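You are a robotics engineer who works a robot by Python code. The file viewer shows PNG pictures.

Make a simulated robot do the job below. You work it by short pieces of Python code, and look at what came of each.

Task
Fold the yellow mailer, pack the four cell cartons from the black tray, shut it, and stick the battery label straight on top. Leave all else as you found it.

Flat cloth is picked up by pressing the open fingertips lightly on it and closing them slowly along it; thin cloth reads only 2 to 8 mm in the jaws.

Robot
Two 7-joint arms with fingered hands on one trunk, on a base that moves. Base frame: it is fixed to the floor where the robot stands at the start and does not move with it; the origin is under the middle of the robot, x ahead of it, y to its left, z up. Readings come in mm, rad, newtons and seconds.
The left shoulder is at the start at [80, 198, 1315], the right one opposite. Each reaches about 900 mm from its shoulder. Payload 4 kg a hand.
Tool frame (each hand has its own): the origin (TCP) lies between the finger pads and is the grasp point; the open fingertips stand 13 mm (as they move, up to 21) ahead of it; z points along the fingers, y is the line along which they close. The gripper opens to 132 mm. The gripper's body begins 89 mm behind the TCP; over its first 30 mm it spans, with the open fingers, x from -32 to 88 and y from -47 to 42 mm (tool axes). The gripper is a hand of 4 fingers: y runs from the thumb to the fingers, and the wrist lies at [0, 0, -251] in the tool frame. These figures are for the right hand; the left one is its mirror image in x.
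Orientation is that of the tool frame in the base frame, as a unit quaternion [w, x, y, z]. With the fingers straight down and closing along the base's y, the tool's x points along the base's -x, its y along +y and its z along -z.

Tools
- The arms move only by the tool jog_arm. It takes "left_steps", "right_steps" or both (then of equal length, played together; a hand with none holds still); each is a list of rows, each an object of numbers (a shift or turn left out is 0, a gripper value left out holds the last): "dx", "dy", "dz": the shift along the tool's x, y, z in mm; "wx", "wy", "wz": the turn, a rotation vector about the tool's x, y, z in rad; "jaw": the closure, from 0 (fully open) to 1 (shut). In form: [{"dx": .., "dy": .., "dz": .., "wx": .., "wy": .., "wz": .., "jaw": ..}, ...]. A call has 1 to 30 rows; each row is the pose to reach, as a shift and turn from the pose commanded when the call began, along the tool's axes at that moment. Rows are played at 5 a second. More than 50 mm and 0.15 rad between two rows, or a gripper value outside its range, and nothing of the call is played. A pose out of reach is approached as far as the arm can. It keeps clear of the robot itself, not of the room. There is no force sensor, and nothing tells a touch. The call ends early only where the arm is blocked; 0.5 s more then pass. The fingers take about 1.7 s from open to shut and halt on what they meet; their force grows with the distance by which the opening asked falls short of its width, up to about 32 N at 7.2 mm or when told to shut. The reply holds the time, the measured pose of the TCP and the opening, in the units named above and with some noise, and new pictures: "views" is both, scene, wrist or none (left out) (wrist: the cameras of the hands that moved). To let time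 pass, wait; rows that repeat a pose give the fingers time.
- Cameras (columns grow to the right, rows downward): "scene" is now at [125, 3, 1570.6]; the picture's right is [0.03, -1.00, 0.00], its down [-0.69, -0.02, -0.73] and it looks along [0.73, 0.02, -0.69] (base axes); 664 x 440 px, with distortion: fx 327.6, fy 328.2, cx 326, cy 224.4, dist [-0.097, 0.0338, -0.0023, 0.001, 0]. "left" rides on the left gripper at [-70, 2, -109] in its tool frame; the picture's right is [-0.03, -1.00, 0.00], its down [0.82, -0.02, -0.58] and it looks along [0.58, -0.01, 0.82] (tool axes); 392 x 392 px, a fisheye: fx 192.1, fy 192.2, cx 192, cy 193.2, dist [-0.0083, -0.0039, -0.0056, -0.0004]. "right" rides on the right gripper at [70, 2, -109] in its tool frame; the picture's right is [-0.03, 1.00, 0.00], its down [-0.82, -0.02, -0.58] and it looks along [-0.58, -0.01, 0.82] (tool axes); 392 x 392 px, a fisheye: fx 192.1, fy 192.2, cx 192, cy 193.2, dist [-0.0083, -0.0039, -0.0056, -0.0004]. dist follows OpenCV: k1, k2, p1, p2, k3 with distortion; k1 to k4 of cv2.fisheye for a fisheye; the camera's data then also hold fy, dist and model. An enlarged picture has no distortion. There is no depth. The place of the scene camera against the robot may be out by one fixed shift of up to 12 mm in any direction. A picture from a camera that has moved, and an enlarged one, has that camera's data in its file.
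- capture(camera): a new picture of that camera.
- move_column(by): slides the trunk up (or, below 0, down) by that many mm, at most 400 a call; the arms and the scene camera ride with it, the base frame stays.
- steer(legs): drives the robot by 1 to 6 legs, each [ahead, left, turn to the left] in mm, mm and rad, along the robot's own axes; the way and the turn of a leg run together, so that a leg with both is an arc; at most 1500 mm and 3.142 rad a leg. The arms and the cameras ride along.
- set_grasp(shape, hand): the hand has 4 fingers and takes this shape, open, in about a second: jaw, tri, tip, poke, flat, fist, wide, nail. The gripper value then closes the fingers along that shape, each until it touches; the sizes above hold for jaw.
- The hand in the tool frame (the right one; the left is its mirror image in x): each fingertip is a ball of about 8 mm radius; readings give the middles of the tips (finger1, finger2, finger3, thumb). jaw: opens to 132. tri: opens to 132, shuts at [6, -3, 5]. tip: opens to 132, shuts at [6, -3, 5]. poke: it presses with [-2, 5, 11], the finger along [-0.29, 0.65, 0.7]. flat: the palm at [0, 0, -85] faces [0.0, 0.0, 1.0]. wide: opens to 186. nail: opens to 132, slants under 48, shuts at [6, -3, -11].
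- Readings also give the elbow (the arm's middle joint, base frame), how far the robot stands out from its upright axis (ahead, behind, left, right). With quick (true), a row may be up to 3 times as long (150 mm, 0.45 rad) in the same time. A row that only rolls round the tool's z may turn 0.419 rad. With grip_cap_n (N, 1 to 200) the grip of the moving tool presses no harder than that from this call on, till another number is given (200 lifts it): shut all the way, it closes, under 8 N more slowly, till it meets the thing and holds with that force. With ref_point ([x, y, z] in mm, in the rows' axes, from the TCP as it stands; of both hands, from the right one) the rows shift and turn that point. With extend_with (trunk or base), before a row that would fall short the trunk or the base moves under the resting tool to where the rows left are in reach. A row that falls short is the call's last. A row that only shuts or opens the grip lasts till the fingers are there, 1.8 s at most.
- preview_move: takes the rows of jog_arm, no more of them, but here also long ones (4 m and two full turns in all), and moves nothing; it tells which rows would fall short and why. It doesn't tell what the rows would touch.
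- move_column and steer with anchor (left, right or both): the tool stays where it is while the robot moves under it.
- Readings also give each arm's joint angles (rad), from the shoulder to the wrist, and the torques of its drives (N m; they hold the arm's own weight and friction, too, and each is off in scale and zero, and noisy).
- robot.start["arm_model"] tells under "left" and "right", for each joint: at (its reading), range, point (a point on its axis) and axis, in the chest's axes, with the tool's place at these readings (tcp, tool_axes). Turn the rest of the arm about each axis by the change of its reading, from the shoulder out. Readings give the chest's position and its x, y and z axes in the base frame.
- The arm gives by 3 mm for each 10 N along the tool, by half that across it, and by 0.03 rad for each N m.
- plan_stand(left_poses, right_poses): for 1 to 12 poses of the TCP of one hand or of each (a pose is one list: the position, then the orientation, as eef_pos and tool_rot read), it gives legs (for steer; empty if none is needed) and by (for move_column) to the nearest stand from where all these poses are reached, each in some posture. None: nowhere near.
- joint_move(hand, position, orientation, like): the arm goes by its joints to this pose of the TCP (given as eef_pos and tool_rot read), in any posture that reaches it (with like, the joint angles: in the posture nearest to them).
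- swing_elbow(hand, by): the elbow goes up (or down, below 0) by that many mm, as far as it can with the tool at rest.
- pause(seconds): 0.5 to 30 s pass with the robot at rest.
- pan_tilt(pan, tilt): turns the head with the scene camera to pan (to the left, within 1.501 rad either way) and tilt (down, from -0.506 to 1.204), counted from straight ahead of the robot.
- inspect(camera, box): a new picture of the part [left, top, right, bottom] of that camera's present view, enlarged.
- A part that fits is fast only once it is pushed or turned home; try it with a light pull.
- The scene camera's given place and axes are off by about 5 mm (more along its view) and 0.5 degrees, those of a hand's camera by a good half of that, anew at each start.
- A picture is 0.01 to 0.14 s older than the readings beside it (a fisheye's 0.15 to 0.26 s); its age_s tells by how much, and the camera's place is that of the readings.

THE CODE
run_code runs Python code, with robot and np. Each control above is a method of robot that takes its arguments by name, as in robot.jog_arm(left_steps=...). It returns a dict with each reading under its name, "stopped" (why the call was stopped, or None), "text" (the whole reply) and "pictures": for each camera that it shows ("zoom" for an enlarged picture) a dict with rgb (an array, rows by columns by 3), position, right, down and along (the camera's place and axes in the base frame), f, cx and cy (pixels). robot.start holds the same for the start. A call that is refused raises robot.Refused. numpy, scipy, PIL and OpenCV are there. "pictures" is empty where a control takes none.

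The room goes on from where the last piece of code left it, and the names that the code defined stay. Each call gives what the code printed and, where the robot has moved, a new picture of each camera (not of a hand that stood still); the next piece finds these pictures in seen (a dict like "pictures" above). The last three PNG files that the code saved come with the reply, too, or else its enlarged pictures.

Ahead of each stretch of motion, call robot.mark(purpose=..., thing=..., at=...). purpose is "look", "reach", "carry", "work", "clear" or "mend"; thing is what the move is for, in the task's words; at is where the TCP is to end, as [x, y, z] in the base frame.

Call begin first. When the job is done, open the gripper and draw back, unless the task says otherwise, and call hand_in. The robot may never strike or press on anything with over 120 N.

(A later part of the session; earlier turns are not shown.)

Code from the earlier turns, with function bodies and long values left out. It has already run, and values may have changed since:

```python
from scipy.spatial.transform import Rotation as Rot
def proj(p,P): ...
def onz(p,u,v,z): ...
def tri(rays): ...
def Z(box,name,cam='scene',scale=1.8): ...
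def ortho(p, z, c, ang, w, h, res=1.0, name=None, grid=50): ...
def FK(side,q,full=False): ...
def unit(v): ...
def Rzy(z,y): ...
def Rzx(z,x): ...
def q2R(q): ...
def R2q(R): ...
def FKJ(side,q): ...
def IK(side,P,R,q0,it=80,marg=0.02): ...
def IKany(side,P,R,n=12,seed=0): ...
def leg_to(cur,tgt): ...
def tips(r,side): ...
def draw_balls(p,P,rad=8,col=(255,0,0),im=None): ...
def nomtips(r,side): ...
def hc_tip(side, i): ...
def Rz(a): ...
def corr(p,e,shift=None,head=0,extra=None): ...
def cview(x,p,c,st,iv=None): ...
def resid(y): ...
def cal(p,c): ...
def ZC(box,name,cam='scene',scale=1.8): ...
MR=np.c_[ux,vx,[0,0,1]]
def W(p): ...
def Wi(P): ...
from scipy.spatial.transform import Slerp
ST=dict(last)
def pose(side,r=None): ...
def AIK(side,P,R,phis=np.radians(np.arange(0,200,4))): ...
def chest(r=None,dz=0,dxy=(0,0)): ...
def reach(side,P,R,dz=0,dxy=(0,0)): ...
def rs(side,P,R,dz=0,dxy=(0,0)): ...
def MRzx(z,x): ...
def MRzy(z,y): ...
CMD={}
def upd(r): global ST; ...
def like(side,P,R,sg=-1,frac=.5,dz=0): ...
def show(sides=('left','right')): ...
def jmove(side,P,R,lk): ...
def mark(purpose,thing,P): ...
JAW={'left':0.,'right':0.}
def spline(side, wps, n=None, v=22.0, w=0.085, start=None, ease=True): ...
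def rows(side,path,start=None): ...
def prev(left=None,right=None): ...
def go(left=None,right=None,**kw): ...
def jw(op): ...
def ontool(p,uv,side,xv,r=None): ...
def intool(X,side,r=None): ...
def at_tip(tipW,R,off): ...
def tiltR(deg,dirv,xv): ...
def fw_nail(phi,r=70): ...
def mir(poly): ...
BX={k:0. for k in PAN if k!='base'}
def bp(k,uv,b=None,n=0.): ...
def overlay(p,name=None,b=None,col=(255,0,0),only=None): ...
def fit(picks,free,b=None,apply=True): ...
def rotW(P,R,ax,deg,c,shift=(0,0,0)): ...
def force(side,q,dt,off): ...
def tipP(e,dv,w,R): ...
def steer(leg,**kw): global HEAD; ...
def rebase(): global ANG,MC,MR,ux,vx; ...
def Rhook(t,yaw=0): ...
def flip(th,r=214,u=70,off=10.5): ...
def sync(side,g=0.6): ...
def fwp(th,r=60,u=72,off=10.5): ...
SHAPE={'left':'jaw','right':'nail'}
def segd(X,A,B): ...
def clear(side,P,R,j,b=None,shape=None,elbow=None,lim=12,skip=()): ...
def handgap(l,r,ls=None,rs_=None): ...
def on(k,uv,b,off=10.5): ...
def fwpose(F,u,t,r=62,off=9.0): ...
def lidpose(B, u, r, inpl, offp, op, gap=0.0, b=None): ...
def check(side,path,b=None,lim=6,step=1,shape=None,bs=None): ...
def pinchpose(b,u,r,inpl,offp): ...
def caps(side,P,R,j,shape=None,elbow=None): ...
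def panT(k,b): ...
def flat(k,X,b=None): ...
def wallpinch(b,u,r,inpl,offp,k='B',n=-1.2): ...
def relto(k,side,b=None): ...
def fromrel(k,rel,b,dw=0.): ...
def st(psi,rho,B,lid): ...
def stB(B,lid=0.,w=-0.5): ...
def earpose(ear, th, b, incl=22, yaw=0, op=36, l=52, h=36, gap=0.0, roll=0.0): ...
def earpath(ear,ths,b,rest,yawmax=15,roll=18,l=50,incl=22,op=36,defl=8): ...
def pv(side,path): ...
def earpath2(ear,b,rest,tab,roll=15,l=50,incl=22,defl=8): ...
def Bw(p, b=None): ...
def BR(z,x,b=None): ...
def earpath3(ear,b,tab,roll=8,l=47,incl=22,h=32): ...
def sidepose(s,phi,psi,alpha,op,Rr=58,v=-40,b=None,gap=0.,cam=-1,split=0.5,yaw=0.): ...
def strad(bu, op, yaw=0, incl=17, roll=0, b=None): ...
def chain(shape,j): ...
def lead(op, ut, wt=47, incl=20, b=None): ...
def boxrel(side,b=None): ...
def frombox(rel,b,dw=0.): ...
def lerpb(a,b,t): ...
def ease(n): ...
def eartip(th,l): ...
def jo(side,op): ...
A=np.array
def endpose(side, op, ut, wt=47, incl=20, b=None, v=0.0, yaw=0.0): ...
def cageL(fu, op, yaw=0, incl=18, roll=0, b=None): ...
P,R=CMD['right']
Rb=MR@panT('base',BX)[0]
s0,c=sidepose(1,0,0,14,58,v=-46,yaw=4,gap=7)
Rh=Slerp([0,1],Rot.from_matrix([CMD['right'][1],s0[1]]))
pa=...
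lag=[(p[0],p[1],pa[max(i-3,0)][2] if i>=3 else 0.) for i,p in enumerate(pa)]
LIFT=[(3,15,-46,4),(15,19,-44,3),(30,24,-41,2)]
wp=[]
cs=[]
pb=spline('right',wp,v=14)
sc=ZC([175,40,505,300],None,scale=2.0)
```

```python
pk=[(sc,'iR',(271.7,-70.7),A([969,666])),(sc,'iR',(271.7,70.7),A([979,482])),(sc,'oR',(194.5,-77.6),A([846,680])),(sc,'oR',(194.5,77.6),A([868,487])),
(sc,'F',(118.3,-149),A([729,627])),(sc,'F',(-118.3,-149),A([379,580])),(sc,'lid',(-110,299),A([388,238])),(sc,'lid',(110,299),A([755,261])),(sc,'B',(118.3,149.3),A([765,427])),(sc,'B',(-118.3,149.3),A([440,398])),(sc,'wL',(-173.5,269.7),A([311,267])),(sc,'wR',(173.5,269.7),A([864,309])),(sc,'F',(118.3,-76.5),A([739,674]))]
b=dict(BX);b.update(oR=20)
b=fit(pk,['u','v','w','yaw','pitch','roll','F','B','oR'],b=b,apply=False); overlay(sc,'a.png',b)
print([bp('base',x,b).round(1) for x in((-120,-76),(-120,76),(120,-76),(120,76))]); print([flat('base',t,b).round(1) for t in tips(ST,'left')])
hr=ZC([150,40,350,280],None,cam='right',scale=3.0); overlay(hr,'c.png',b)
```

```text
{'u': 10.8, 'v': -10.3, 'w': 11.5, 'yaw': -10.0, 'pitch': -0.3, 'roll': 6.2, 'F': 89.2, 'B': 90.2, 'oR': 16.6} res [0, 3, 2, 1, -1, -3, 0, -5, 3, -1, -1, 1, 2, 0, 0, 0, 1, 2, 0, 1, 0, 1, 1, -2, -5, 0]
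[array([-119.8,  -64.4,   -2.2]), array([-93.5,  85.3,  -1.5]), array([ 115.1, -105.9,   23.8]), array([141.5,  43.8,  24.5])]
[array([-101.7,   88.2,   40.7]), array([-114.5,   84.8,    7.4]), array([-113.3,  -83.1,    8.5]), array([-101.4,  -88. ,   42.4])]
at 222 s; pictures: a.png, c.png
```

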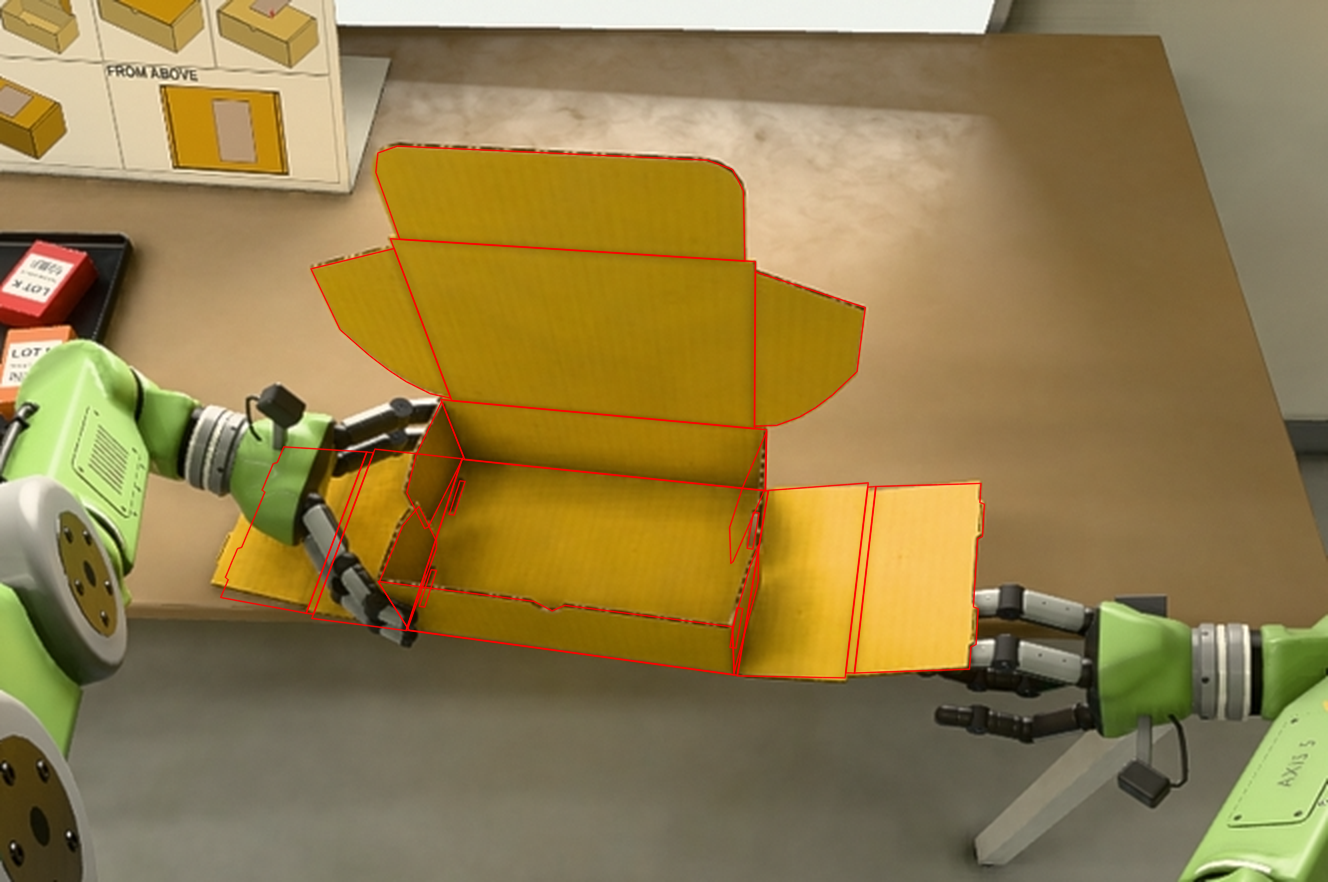

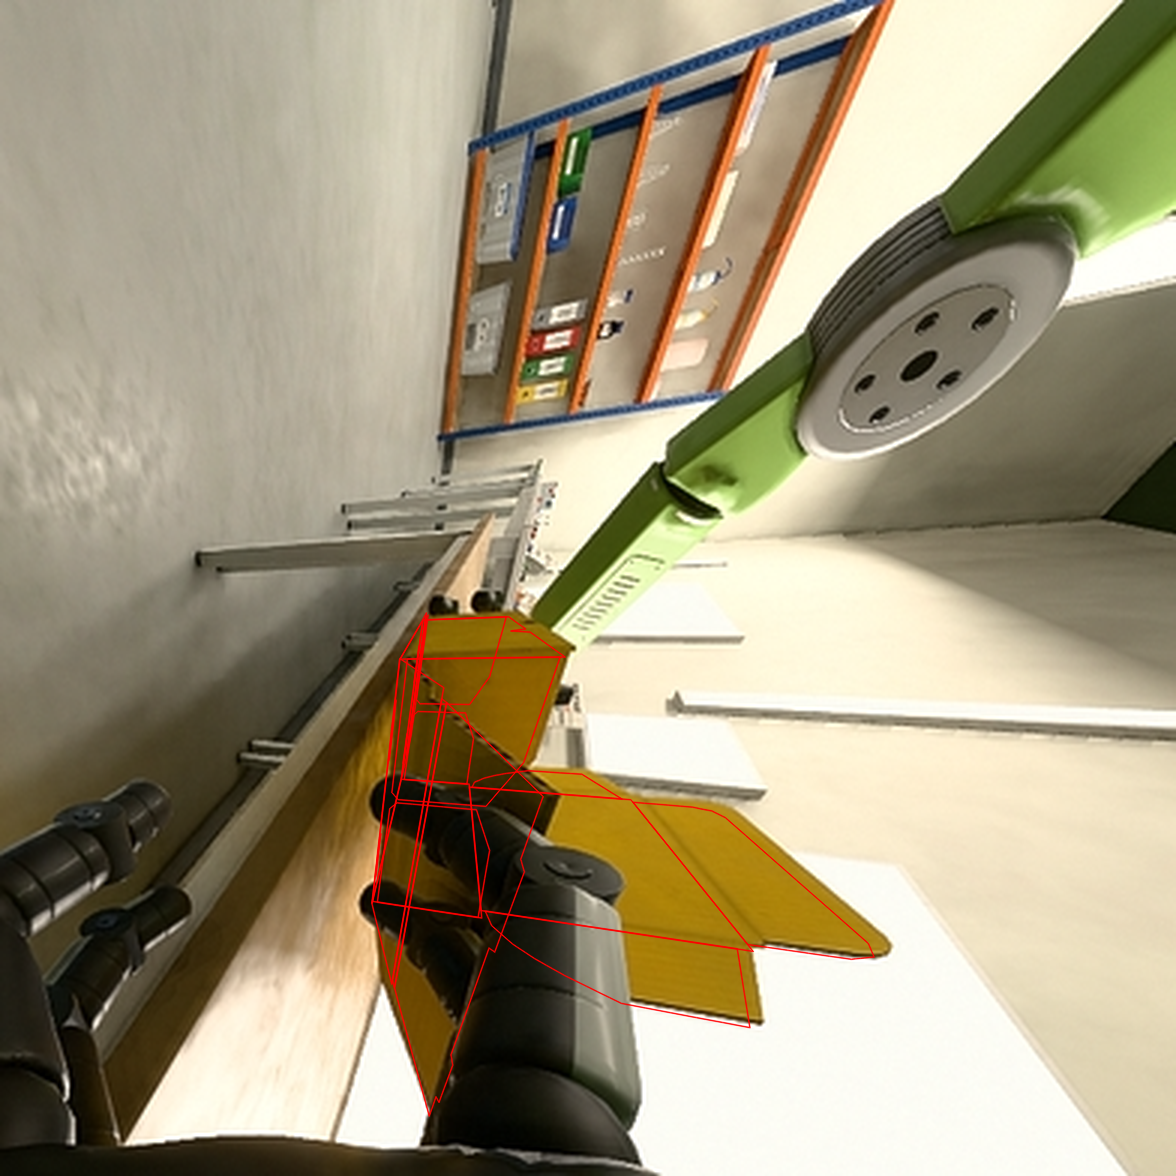

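```python
BX.update(u=10.5,v=-8.5,yaw=-9.8,F=88,B=90.5)
def tilted(r,b=None):
    c=dict(b or BX); c['roll']=r; c['w']=120.5*np.sin(np.radians(r)); return c
wp=[];cs=[]
for phi,al,v,r in((34,26,-38,5),(52,32,-36,3.5),(68,38,-34,2)):
    p,c=sidepose(1,phi,0,al,58,v=v,b=tilted(r),Rr=56); wp.append((p[0],p[1],JAW['right']));cs.append(c); print(flat('base',p[0]).round())
pb=spline('right',wp,v=15); print(len(pb))
mark('work','right side wall of the mailer',wp[-1][0]); go(right=pb); show()
sc=ZC([175,40,505,300],None,scale=2.0); overlay(sc,'a.png',cs[-1])
```

```text
[256. -38.  60.]
[231. -36.  87.]
[202. -34. 102.]
9
left tcp [-93.3   9.4  23.4] err [ 0.2 -0.7 -2.7] rot [-3.  4.  4.] open 166.4 q [0.32, 0.71, 0.15, 0.24, 1.94, -2.36, 0.26] tq [-0.56, 16.72, 14.64, 4.48, 0.55, 0.32, -0.05]
   tips [[-77.8, 94.8, 40.7], [-86.3, 92.1, 6.1], [-115.7, -72.3, 7.0], [-108.5, -78.7, 42.0]]
right tcp [203.1 -75.2 103.1] err [-0.5  1.1  1. ] rot [-2.  0. -5.] open 58.4 q [0.48, -0.58, 1.31, 1.06, 1.87, -2.48, -0.61] tq [-0.11, 7.0, 8.95, 5.04, 0.86, 0.69, 0.08]
   tips [[171.7, -87.2, 127.3], [179.4, -51.3, 128.3], [225.7, -61.2, 71.8], [219.2, -96.7, 71.8]]
at 225 s; pictures: scene, right, a.png
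```

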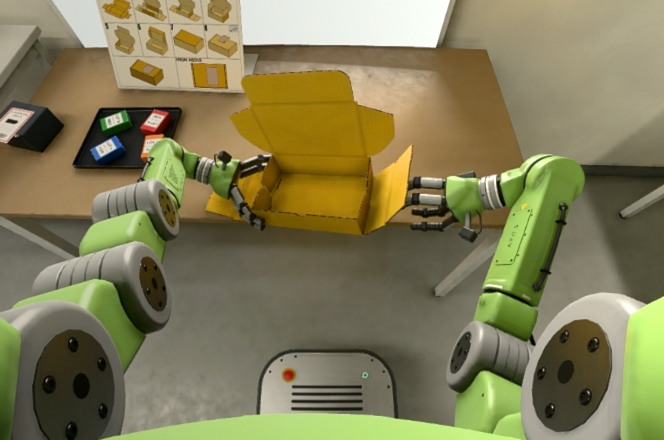

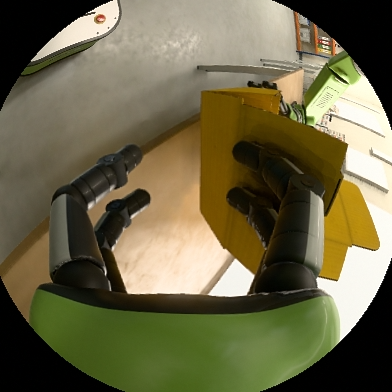

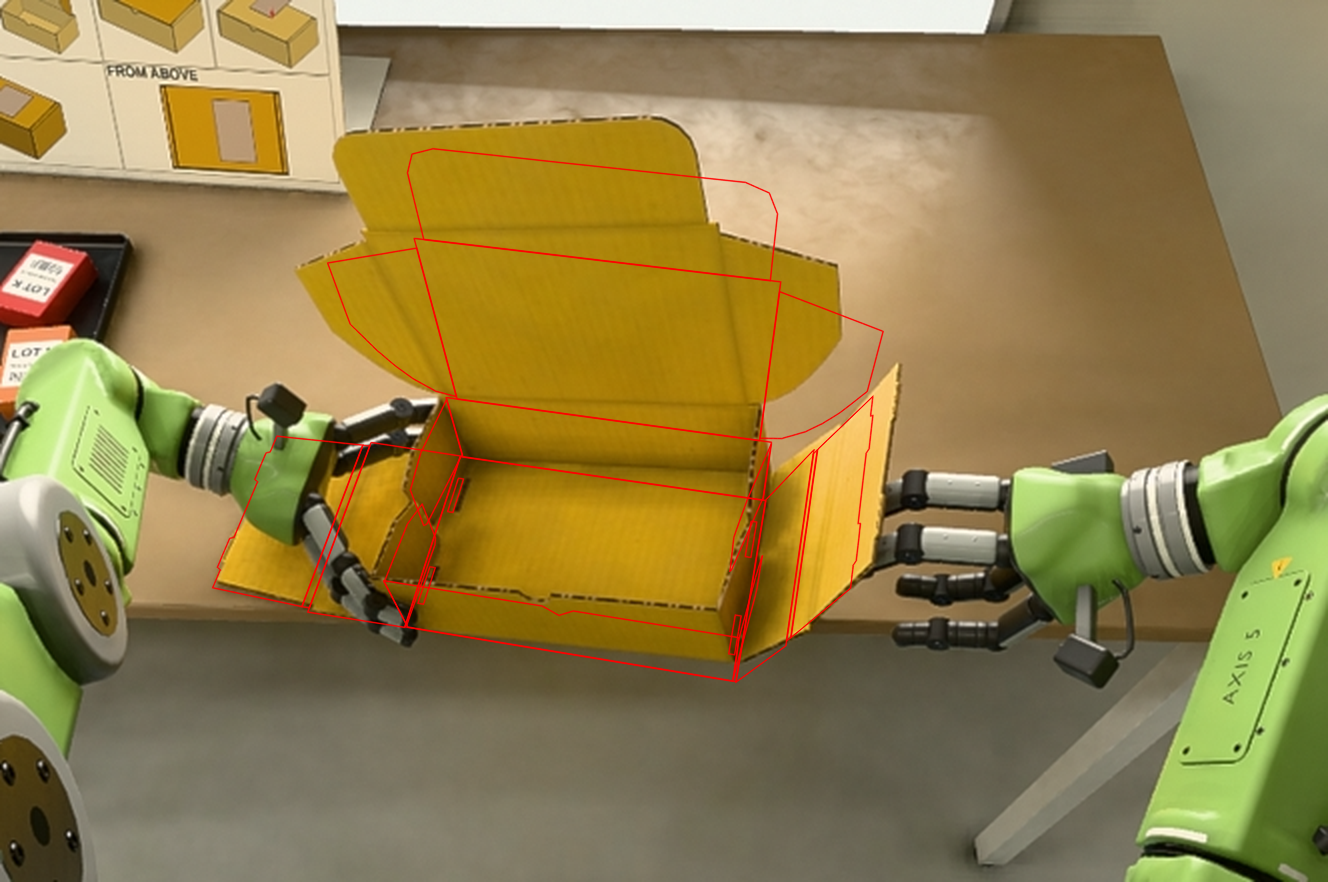

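```python
pk=[(sc,'iR',(271.7,70.7),A([899,364])),(sc,'oR',(194.5,-77.6),A([809,631])),
(sc,'F',(118.3,-149),A([718,608])),(sc,'F',(-118.3,-149),A([371,577])),(sc,'lid',(-110,299),A([361,229])),(sc,'lid',(110,299),A([719,224])),(sc,'B',(118.3,149.3),A([759,405])),(sc,'wL',(-173.5,269.7),A([296,269])),(sc,'wR',(173.5,269.7),A([838,266])),(sc,'F',(118.3,-76.5),A([737,660])),(sc,'iL',(-271.7,-70.7),A([217,582]))]
b=tilted(12);b.update(oR=50,oL=12)
b=fit(pk,['u','v','w','yaw','pitch','roll','F','B','oR','oL'],b=b,apply=False); overlay(sc,'a.png',b); BN=b
print([bp('base',x,b).round(1) for x in((-120,-76),(-120,76),(120,-76),(120,76))]); print([flat('base',t,b).round(1) for t in tips(ST,'left')]); print([flat('iR',t,b).round(1) for t in tips(ST,'right')])
hl=ZC([10,10,382,300],None,cam='left',scale=3.0); overlay(hl,'c.png',b)
```

```text
{'u': 12.5, 'v': -10.4, 'w': 26.3, 'yaw': -10.7, 'pitch': -1.4, 'roll': 12.2, 'F': 90.4, 'B': 88.9, 'oR': 53.6, 'oL': 13.3} res [4, 2, -9, -4, 4, 0, 2, 1, 1, 2, 0, 0, 1, 0, -2, 0, 1, -2, -1, 1, -1, 0]
[array([-116.1,  -63.4,   -2.7]), array([-88.6,  86.1,   0.8]), array([ 114.3, -107. ,   48.1]), array([141.8,  42.4,  51.7])]
[array([-102.7,   87.5,   36.8]), array([-117.8,   82.5,    4.8]), array([-115.9,  -84.5,    9.3]), array([-100.4,  -88.6,   41.8])]
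[array([213.4, -44.3, -15.7]), array([214. ,  -7.6, -16.6]), array([181.9, -10.2, -82.9]), array([182.6, -46.3, -82.5])]
at 225 s; pictures: a.png, c.png
```

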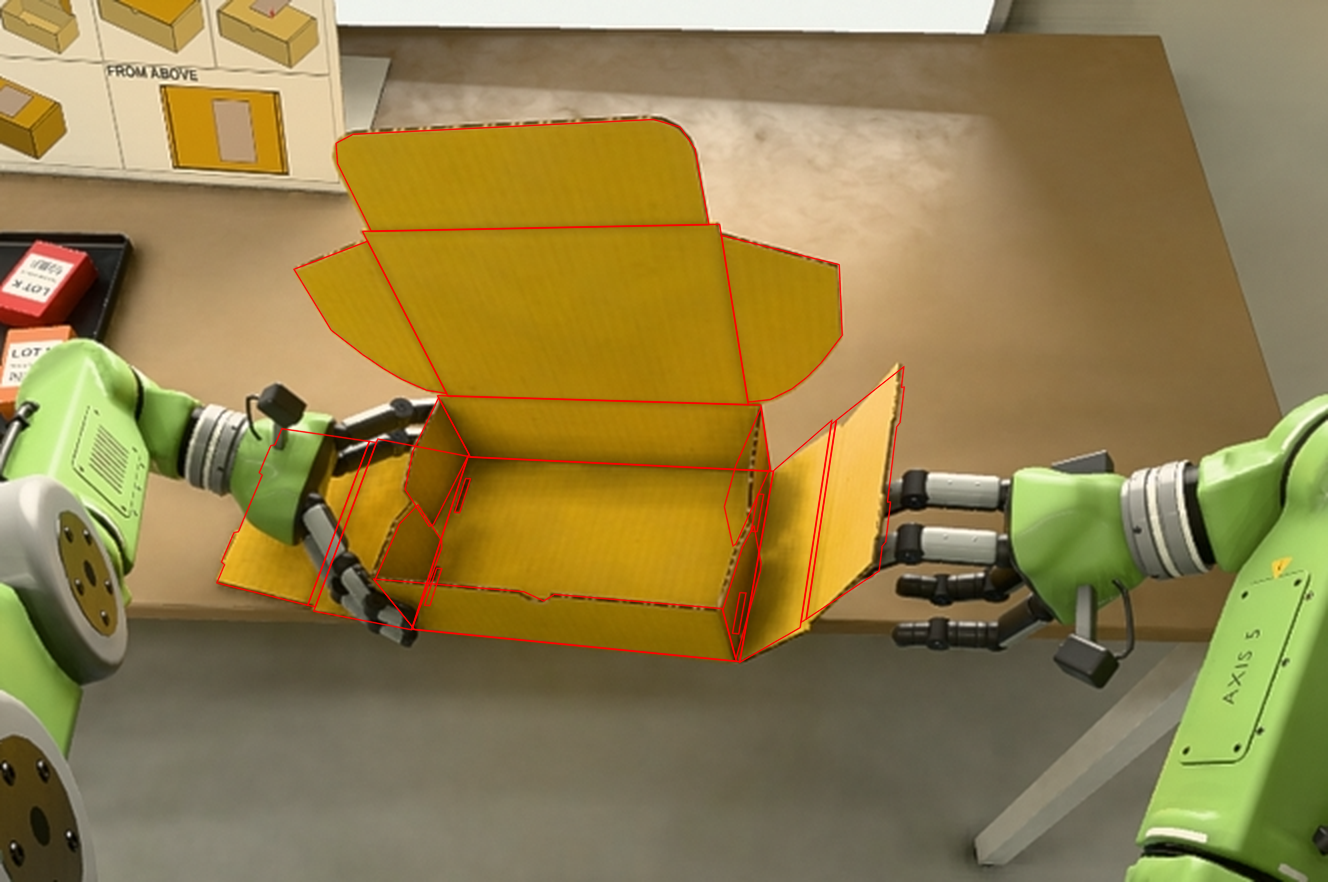

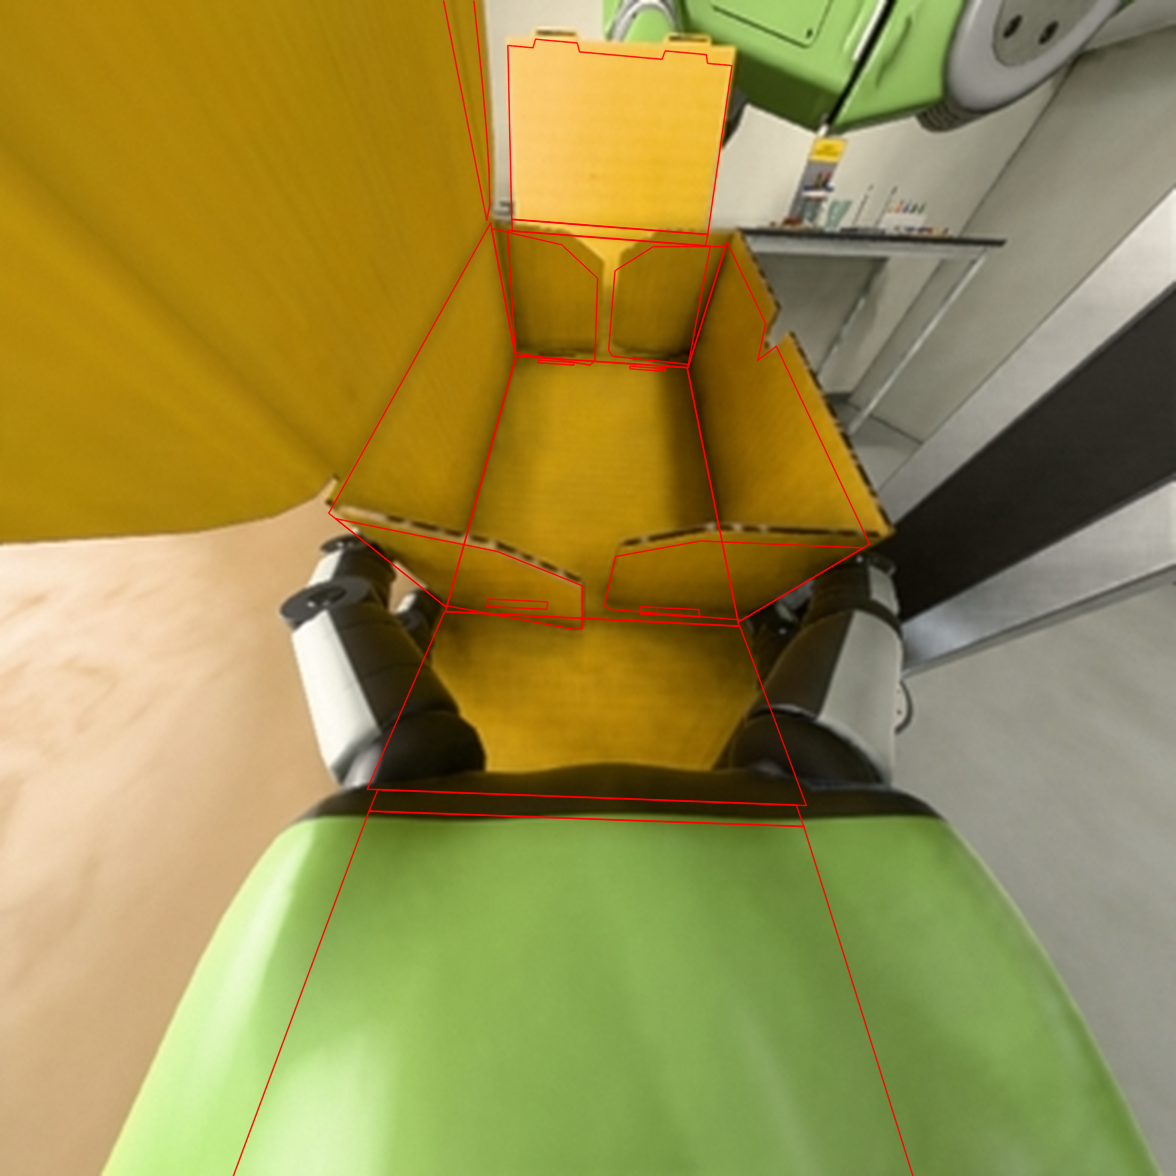

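```python
def tippose(s,u,w,alpha,op,v=-30,b=None):
    side='right' if s>0 else 'left'; b=b or BX; a=np.radians(alpha)
    R=BR((-s*np.cos(a),0,-np.sin(a)),(0,-s,0),b); inn=MR@panT('base',b)[0]@A([-s*np.sin(a),0,np.cos(a)])
    return (Bw((s*u,v,w),b)-inn*(8+op/2)-R[:,2]*5.3,R,jo(side,op))
print([flat('base',t).round(1) for t in tips(ST,'right')])
def tipat(tilt,o,r):
    t=np.radians(tilt); a=np.radians(tilt+o); h=A([-120.5+241*np.cos(t),241*np.sin(t)])
    return h+r*A([np.cos(a),np.sin(a)])+10*A([np.sin(a),-np.cos(a)])
print(tipat(12.2,53.6,93))
wp=[]
for t,o,al in((11,70,40),(8,85,42),(4,90,43),(0,89,43)):
    u_,w_=tipat(t,o,91); p=tippose(1,u_,w_,al,58,v=-34); wp.append((p[0],p[1],JAW['right'])); c=tilted(t); c['oR']=o
    print(round(u_),round(w_),clear('right',*wp[-1],b=c,lim=8))
pb=spline('right',wp,v=11); print(len(pb),pv('right',pb))
mark('work','right side wall of the mailer',wp[-1][0]); go(right=pb); show()
sc=ZC([175,40,505,300],None,scale=2.0); overlay(sc,'a.png',c)
```

```text
[array([172.3, -50.2, 127.3]), array([173.8, -13.5, 128.3]), array([221. , -15.3,  71.8]), array([220.6, -51.4,  71.8])]
[162.3 131.7]
140 134 {'sR:tip+': 4, 'iR:tip+': -2, 'iR:mid+': 2}
123 125 {'sR:tip+': 4, 'iR:tip+': -1, 'iR:mid+': 6}
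124 108 {'sR:tip+': 5, 'iR:tip+': 0, 'iR:mid+': 7}
132 91 {'sR:tip+': 5, 'iR:tip+': 0, 'iR:mid+': 6}
10 every row is in reach
left tcp [-96.    9.9  23.3] err [-2.5 -0.3 -2.8] rot [-1.  0.  1.] open 166.1 q [0.32, 0.75, 0.1, 0.24, 1.94, -2.37, 0.25] tq [-0.38, 17.72, 15.32, 4.28, 1.06, 0.67, 0.02]
   tips [[-79.0, 93.8, 41.6], [-89.6, 93.8, 6.1], [-118.6, -71.8, 6.7], [-111.5, -78.2, 41.7]]
right tcp [161.3 -69.7  68. ] err [-2.2 -0.3  0.6] rot [ 0.  4. -5.] open 58.5 q [0.34, -0.56, 1.15, 1.19, 1.66, -2.26, -0.7] tq [0.11, 6.05, 8.95, 5.44, 0.8, 0.42, 0.17]
   tips [[130.1, -81.7, 91.7], [135.9, -46.6, 92.5], [185.4, -56.0, 37.7], [178.9, -91.5, 37.7]]
at 227 s; pictures: scene, right, a.png
```

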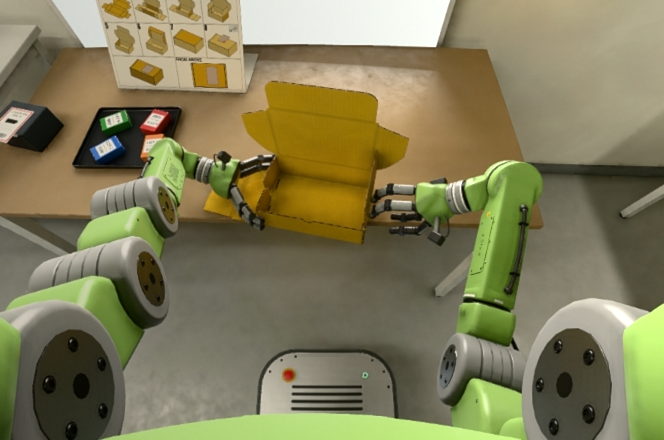

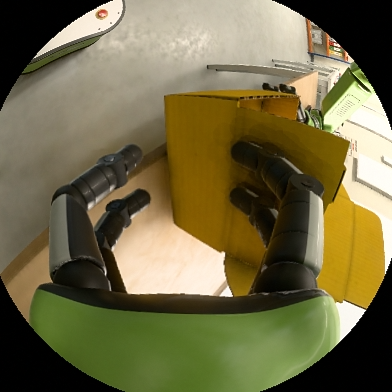

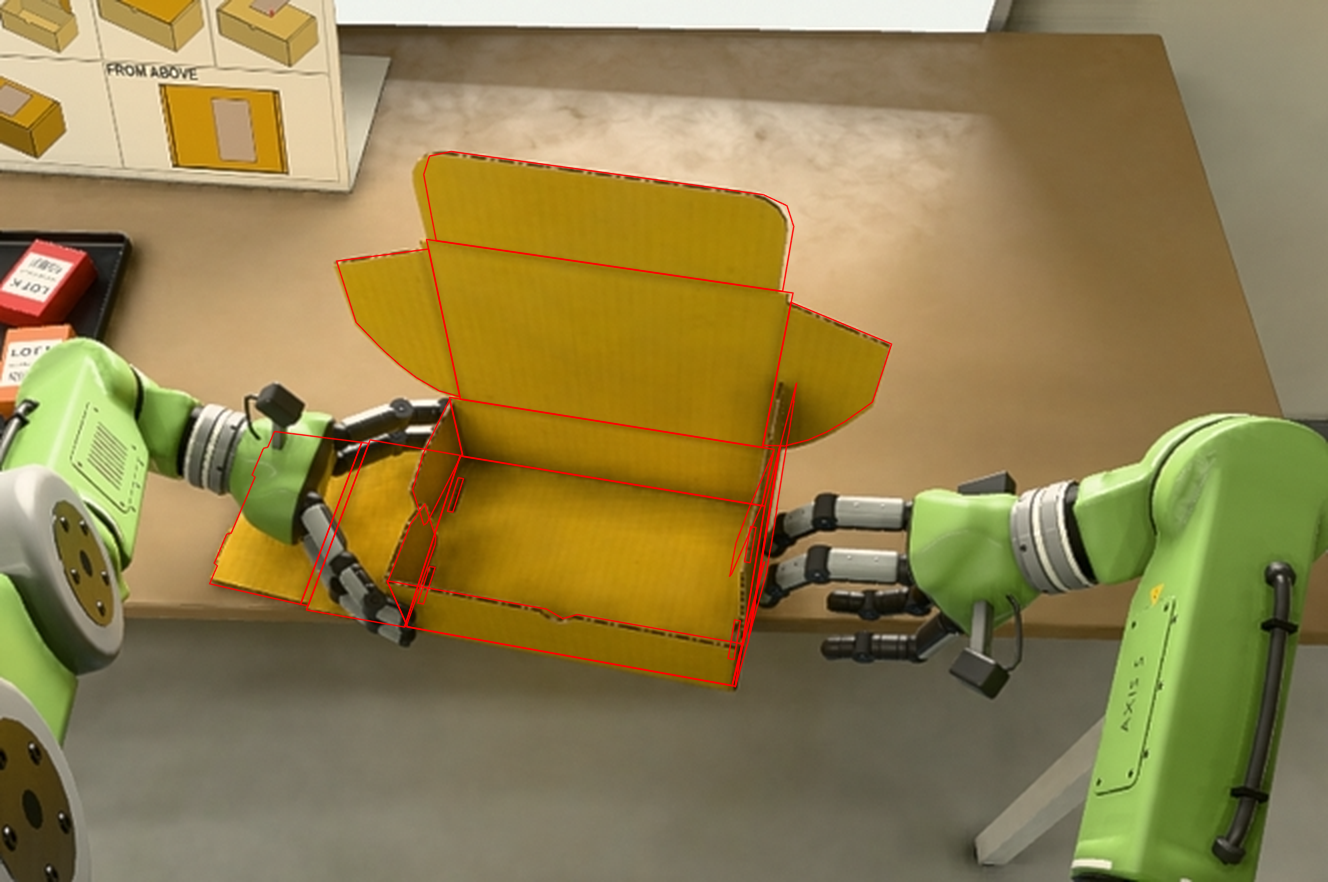

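```python
BX.update(u=9.8,v=-9.0,yaw=-10.1)
J=JAW['right']
wp=[]
for u_,w_,al in((160,93,41),(180,108,39),(170,124,40),(130.5,134,46)):
    p=tippose(1,u_,w_,al,58,v=-32); wp.append((p[0],p[1],J))
pb=spline('right',wp,v=15)
wp=[];cs=[]
for psi,al,Rr in((20,51,59),(45,57,58),(70,62,57)):
    p,c=sidepose(1,90,psi,al,58,v=-30,Rr=Rr); wp.append((p[0],p[1],J)); cs.append(c); print(flat('base',p[0]).round(),clear('right',*p,b=c,lim=8))
pb+=spline('right',wp,v=10,start=pb[-1]); print(len(pb),pv('right',pb))
mark('work','right inner wall of the mailer',wp[-1][0]); go(right=pb); show()
sc=ZC([175,40,505,300],None,scale=2.0); overlay(sc,'a.png',c)
hl=ZC([110,10,290,160],None,cam='left',scale=2.5); overlay(hl,'c.png',c)
```

```text
[143. -30. 114.] {'iR:tip+': 0}
[122. -30. 107.] {'iR:tip+': 0}
[108. -30.  93.] {'eFR:tip-': 6, 'oR:tip-': 7, 'sR:tip-': 8, 'iR:tip+': -1}
16 every row is in reach
left tcp [-96.    9.8  23.6] err [-2.5 -0.4 -2.5] rot [-2. -1.  2.] open 165.5 q [0.32, 0.73, 0.13, 0.23, 1.94, -2.37, 0.26] tq [-0.81, 17.8, 14.93, 4.36, 1.07, 0.35, -0.01]
   tips [[-78.6, 94.2, 41.2], [-89.8, 93.7, 6.3], [-116.9, -72.7, 7.3], [-110.7, -77.3, 42.9]]
right tcp [109.6 -57.5  93.9] err [-1.  -0.   1.3] rot [ 5.  4. -3.] open 59.2 q [-0.01, -0.55, 1.28, 1.23, 1.32, -2.28, -0.37] tq [0.33, 6.51, 8.61, 5.1, 0.49, 0.42, 0.08]
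   tips [[72.3, -68.4, 107.0], [76.2, -33.0, 108.0], [142.3, -45.2, 72.3], [135.7, -80.7, 72.0]]
at 231 s; pictures: scene, right, a.png, c.png
```

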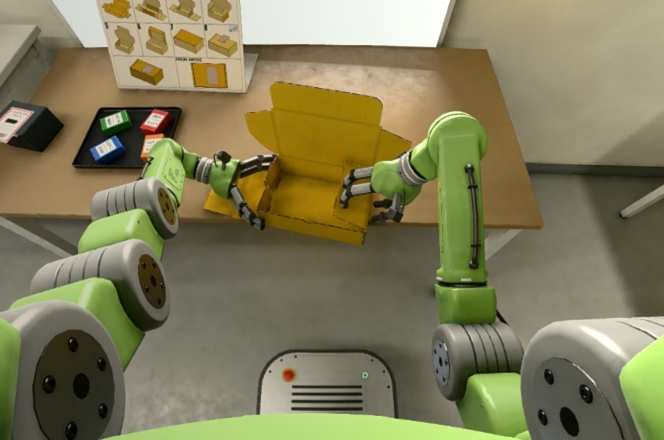

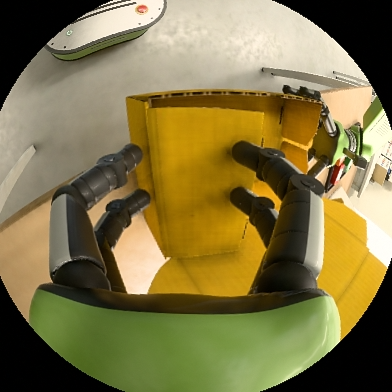

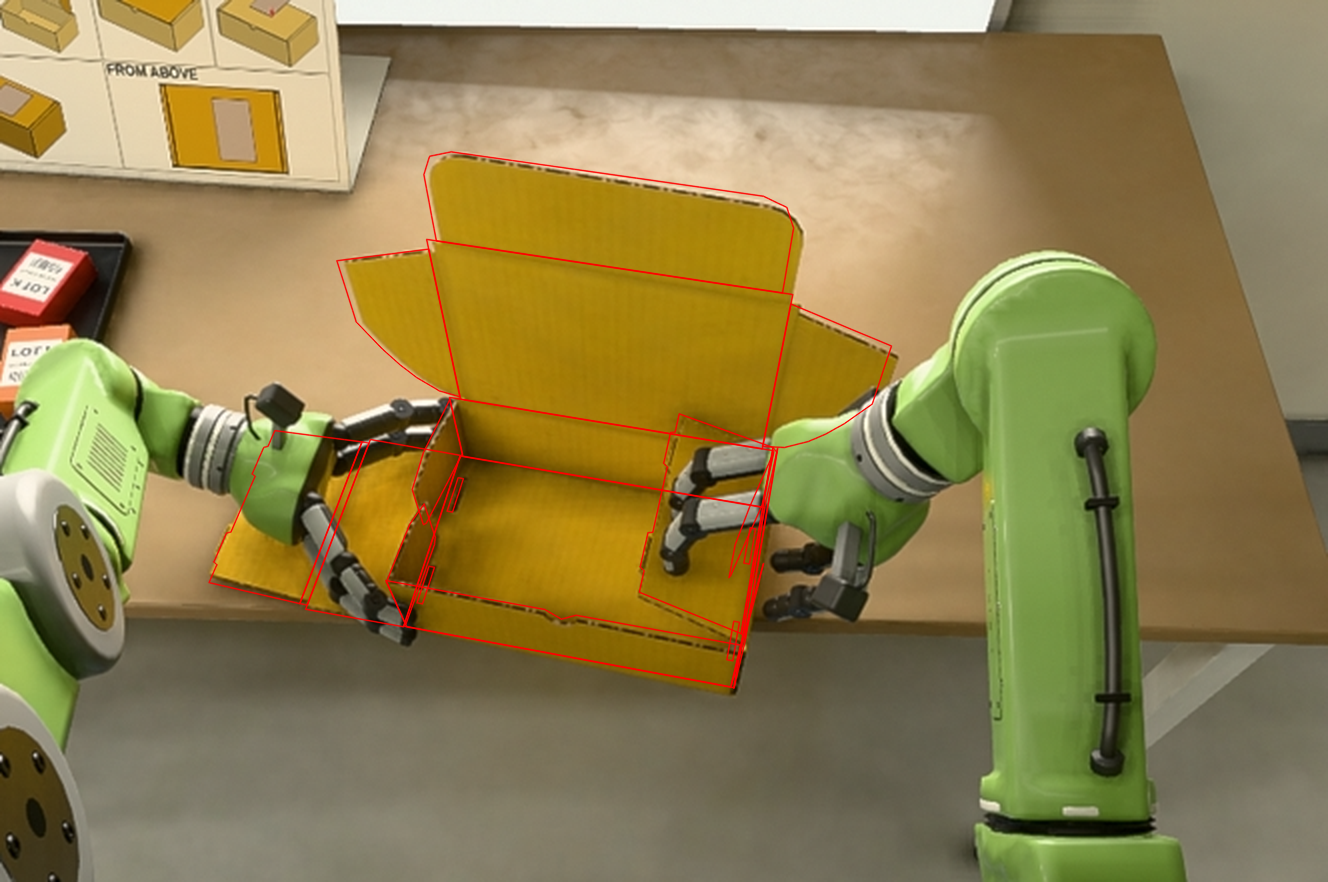

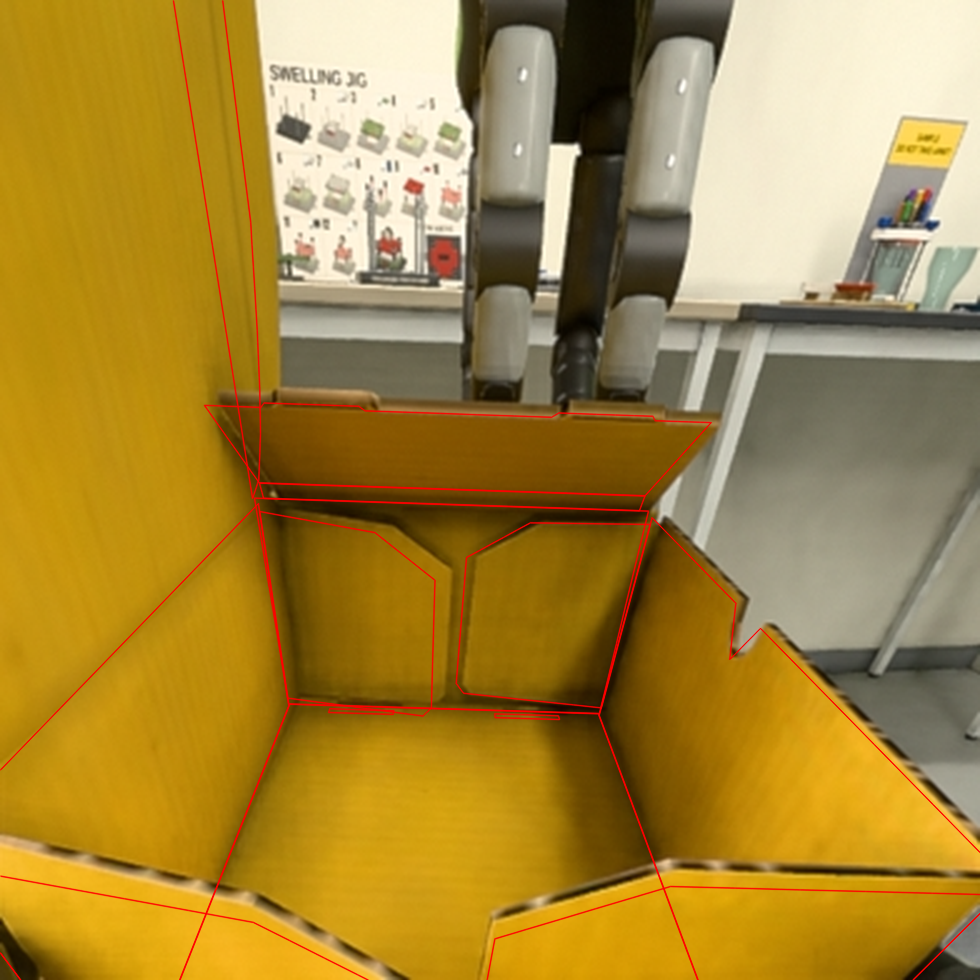

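```python
BX.update(u=10.2,v=-10.6,yaw=-10.9,eBR=91,eFR=90,B=91,F=87.5)
sync('right')
wp=[];cs=[]
for psi,al,Rr in((88,66,56),(104,68,55),(120,66,55)):
    p,c=sidepose(1,90,psi,al,58,v=-26,Rr=Rr); wp.append((p[0],p[1],J)); cs.append(c)
    print(flat('base',p[0]).round(),clear('right',*p,b=c,lim=8),[flat('base',p[0]+p[1]@A([0,s*37,5.3])).round() for s in(1,-1)])
pb=spline('right',wp,v=9); print(len(pb),pv('right',pb))
mark('work','right inner wall of the mailer',wp[-1][0]); go(right=pb); show()
sc=ZC([175,40,505,300],None,scale=2.0); overlay(sc,'a.png',c)
hr=ZC([90,60,330,290],None,cam='right',scale=2.5); overlay(hr,'b.png',c)
hl=ZC([110,10,290,160],None,cam='left',scale=2.5); overlay(hl,'c.png',c)
```

```text
[103. -26.  79.] {'eFR:tip-': 6, 'oR:tip-': 4, 'iR:tip+': -1} [array([ 67., -26.,  90.]), array([134., -26.,  60.])]
[102. -26.  66.] {'eFR:tip-': 6, 'oR:tip-': 4, 'iR:tip+': -1} [array([ 66., -26.,  75.]), array([135., -26.,  47.])]
[104. -26.  51.] {'eFR:tip-': 7, 'oR:tip-': 5, 'iR:tip+': -1} [array([ 68., -26.,  61.]), array([136., -26.,  31.])]
6 every row is in reach
left tcp [-95.7   9.6  23.7] err [-2.2 -0.5 -2.4] rot [-2. -6.  3.] open 165.5 q [0.32, 0.73, 0.13, 0.23, 1.94, -2.37, 0.26] tq [-0.25, 18.25, 14.76, 4.63, 0.89, 0.42, 0.02]
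   tips [[-78.5, 94.0, 41.4], [-89.5, 93.5, 6.4], [-116.8, -72.0, 7.1], [-110.5, -77.5, 42.9]]
right tcp [107.6 -55.7  51.3] err [0.  0.1 0.7] rot [-2. -1. -5.] open 58.3 q [-0.06, -0.5, 1.17, 1.23, 1.17, -2.18, -0.41] tq [0.96, 6.67, 8.15, 4.99, -0.13, -0.02, 0.11]
   tips [[69.3, -65.8, 61.8], [75.9, -31.3, 62.4], [142.0, -44.4, 31.9], [134.8, -79.8, 31.8]]
at 232 s; pictures: scene, right, a.png, b.png, c.png
```

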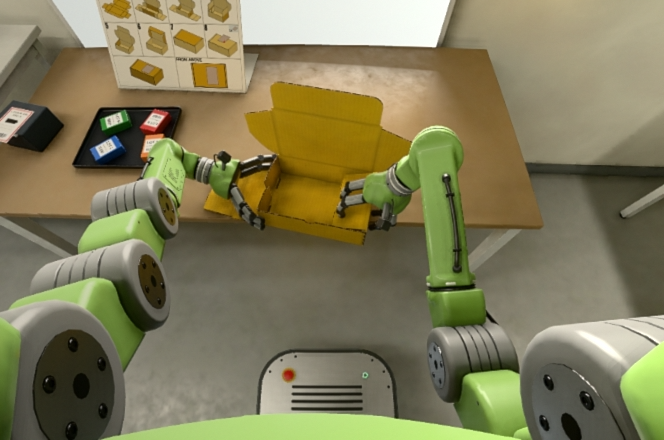

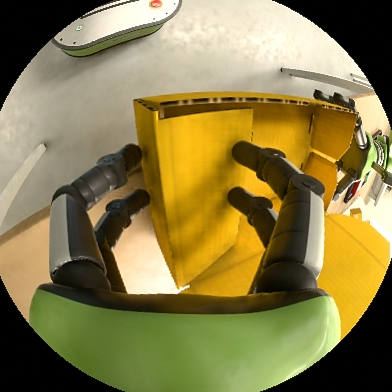

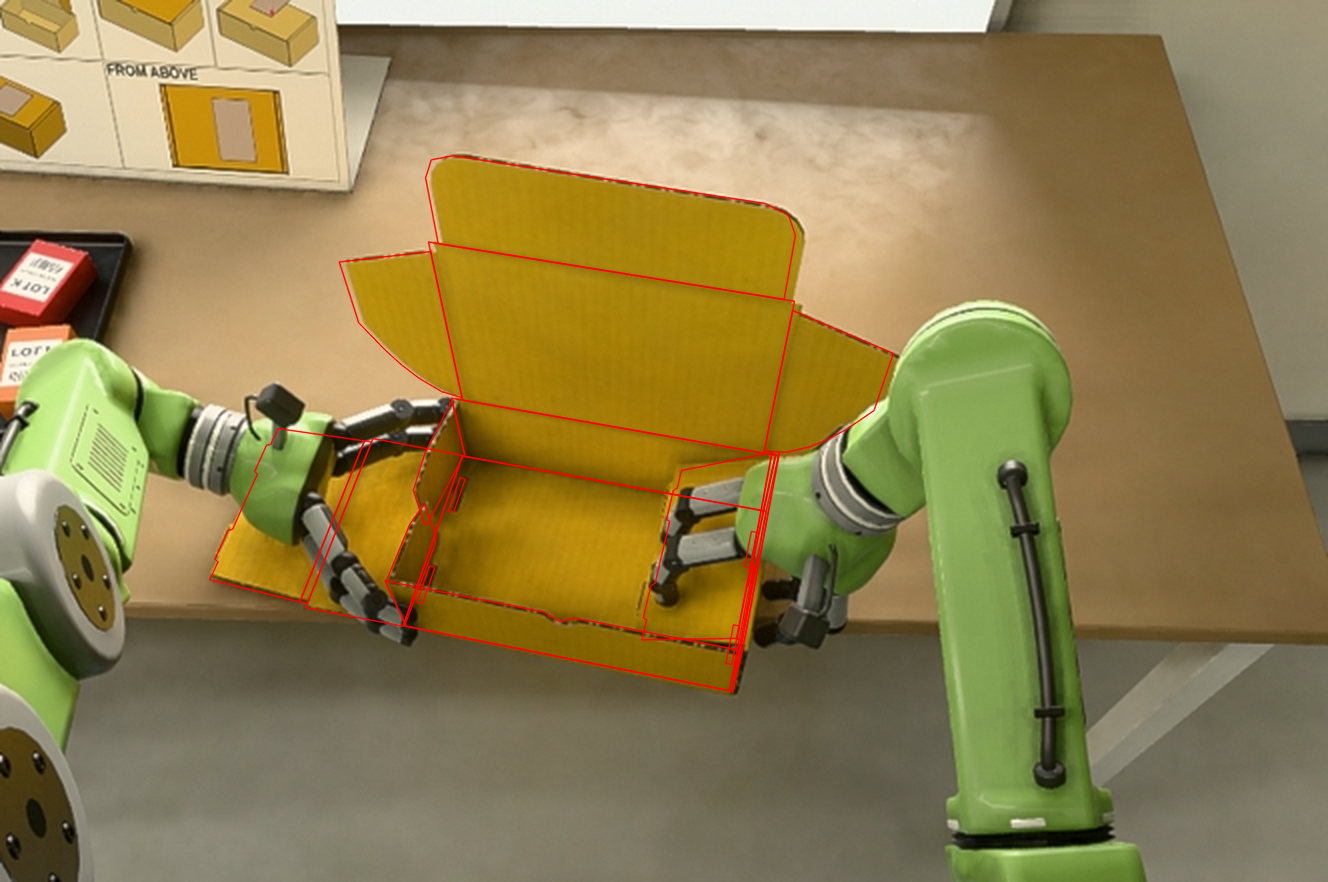

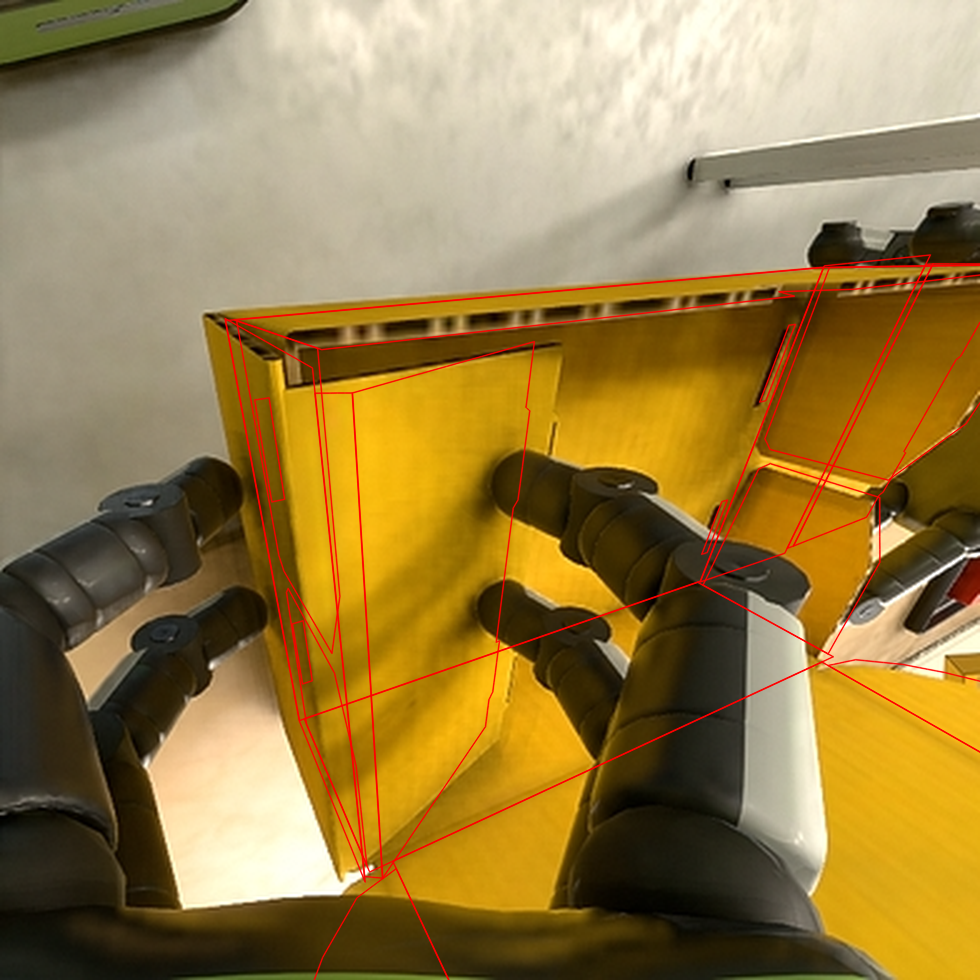

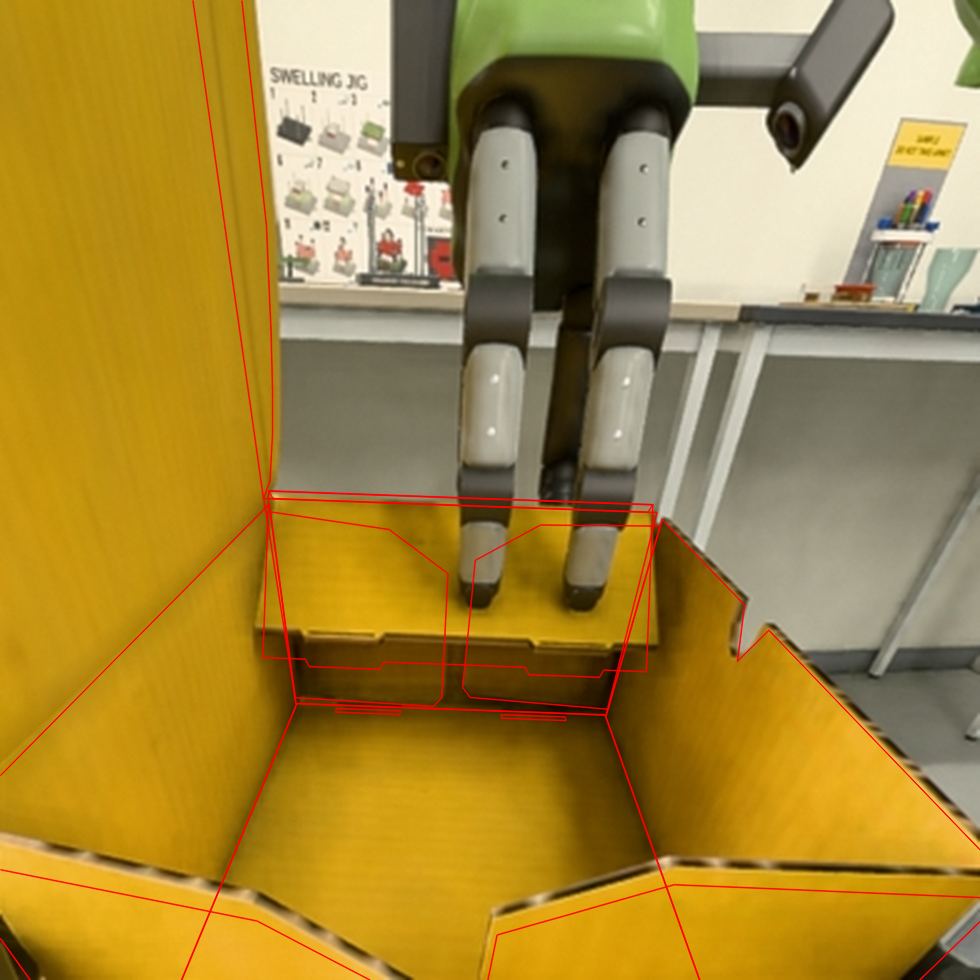

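```python
wp=[tippose(1,u_,w_,al,op,v=-24) for u_,w_,al,op in((71,50,72,47.5),(76,40,78,40.5),(86,31,84,29.5))]
pb=spline('right',wp,n=7); print(len(pb),pv('right',pb)); print(clear('right',*wp[-1],lim=10,skip=('oR','sR','iR')))
mark('work','right inner wall of the mailer',wp[-1][0]); go(right=pb,grip_cap_n=10); r=upd(robot.pause(seconds=0.5)); show()
print([flat('base',t).round(1) for t in tips(ST,'right')],[flat('base',t).round(1) for t in tips(ST,'left')])
c=dict(BX);c.update(oR=90,sR=110,iR=42)
sc=ZC([175,40,505,300],None,scale=2.0); overlay(sc,'a.png',c)
hr=ZC([90,60,330,290],'b.png',cam='right',scale=2.5)
hl=ZC([140,50,260,150],'c.png',cam='left',scale=2.5)
```

```text
7 every row is in reach
{'eFR:tip-': 3, 'eBR:tip-': 7}
left tcp [-96.3  10.3  25.2] err [-2.8  0.1 -0.9] rot [-0. -3.  6.] open 165.5 q [0.32, 0.73, 0.13, 0.23, 1.94, -2.37, 0.26] tq [-2.12, 16.32, 14.25, 4.2, 0.97, 0.4, -0.04]
   tips [[-79.5, 95.4, 43.8], [-90.3, 94.3, 8.1], [-117.1, -71.4, 8.4], [-110.7, -76.9, 44.3]]
right tcp [112.2 -55.4  34.8] err [-0.7 -0.6  0.9] rot [-5.  1. -1.] open 29.7 q [-0.24, -0.41, 1.19, 1.09, 0.95, -2.31, -0.23] tq [-0.59, 9.06, 9.4, 4.59, 0.51, 0.45, 0.12]
   tips [[89.2, -69.4, 32.7], [97.3, -33.4, 32.8], [136.2, -42.1, 28.6], [129.8, -77.5, 28.7]]
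[array([ 88.6, -42.8,  32.7]), array([89.8, -5.9, 32.8]), array([129.7,  -7.1,  28.6]), array([130.1, -43.1,  28.7])] [array([-108.1,   87.1,   43.8]), array([-118.5,   84. ,    8.1]), array([-113.5,  -83.7,    8.4]), array([-106.2,  -87.9,   44.3])]
at 236 s; pictures: scene, right, a.png, b.png, c.png
```

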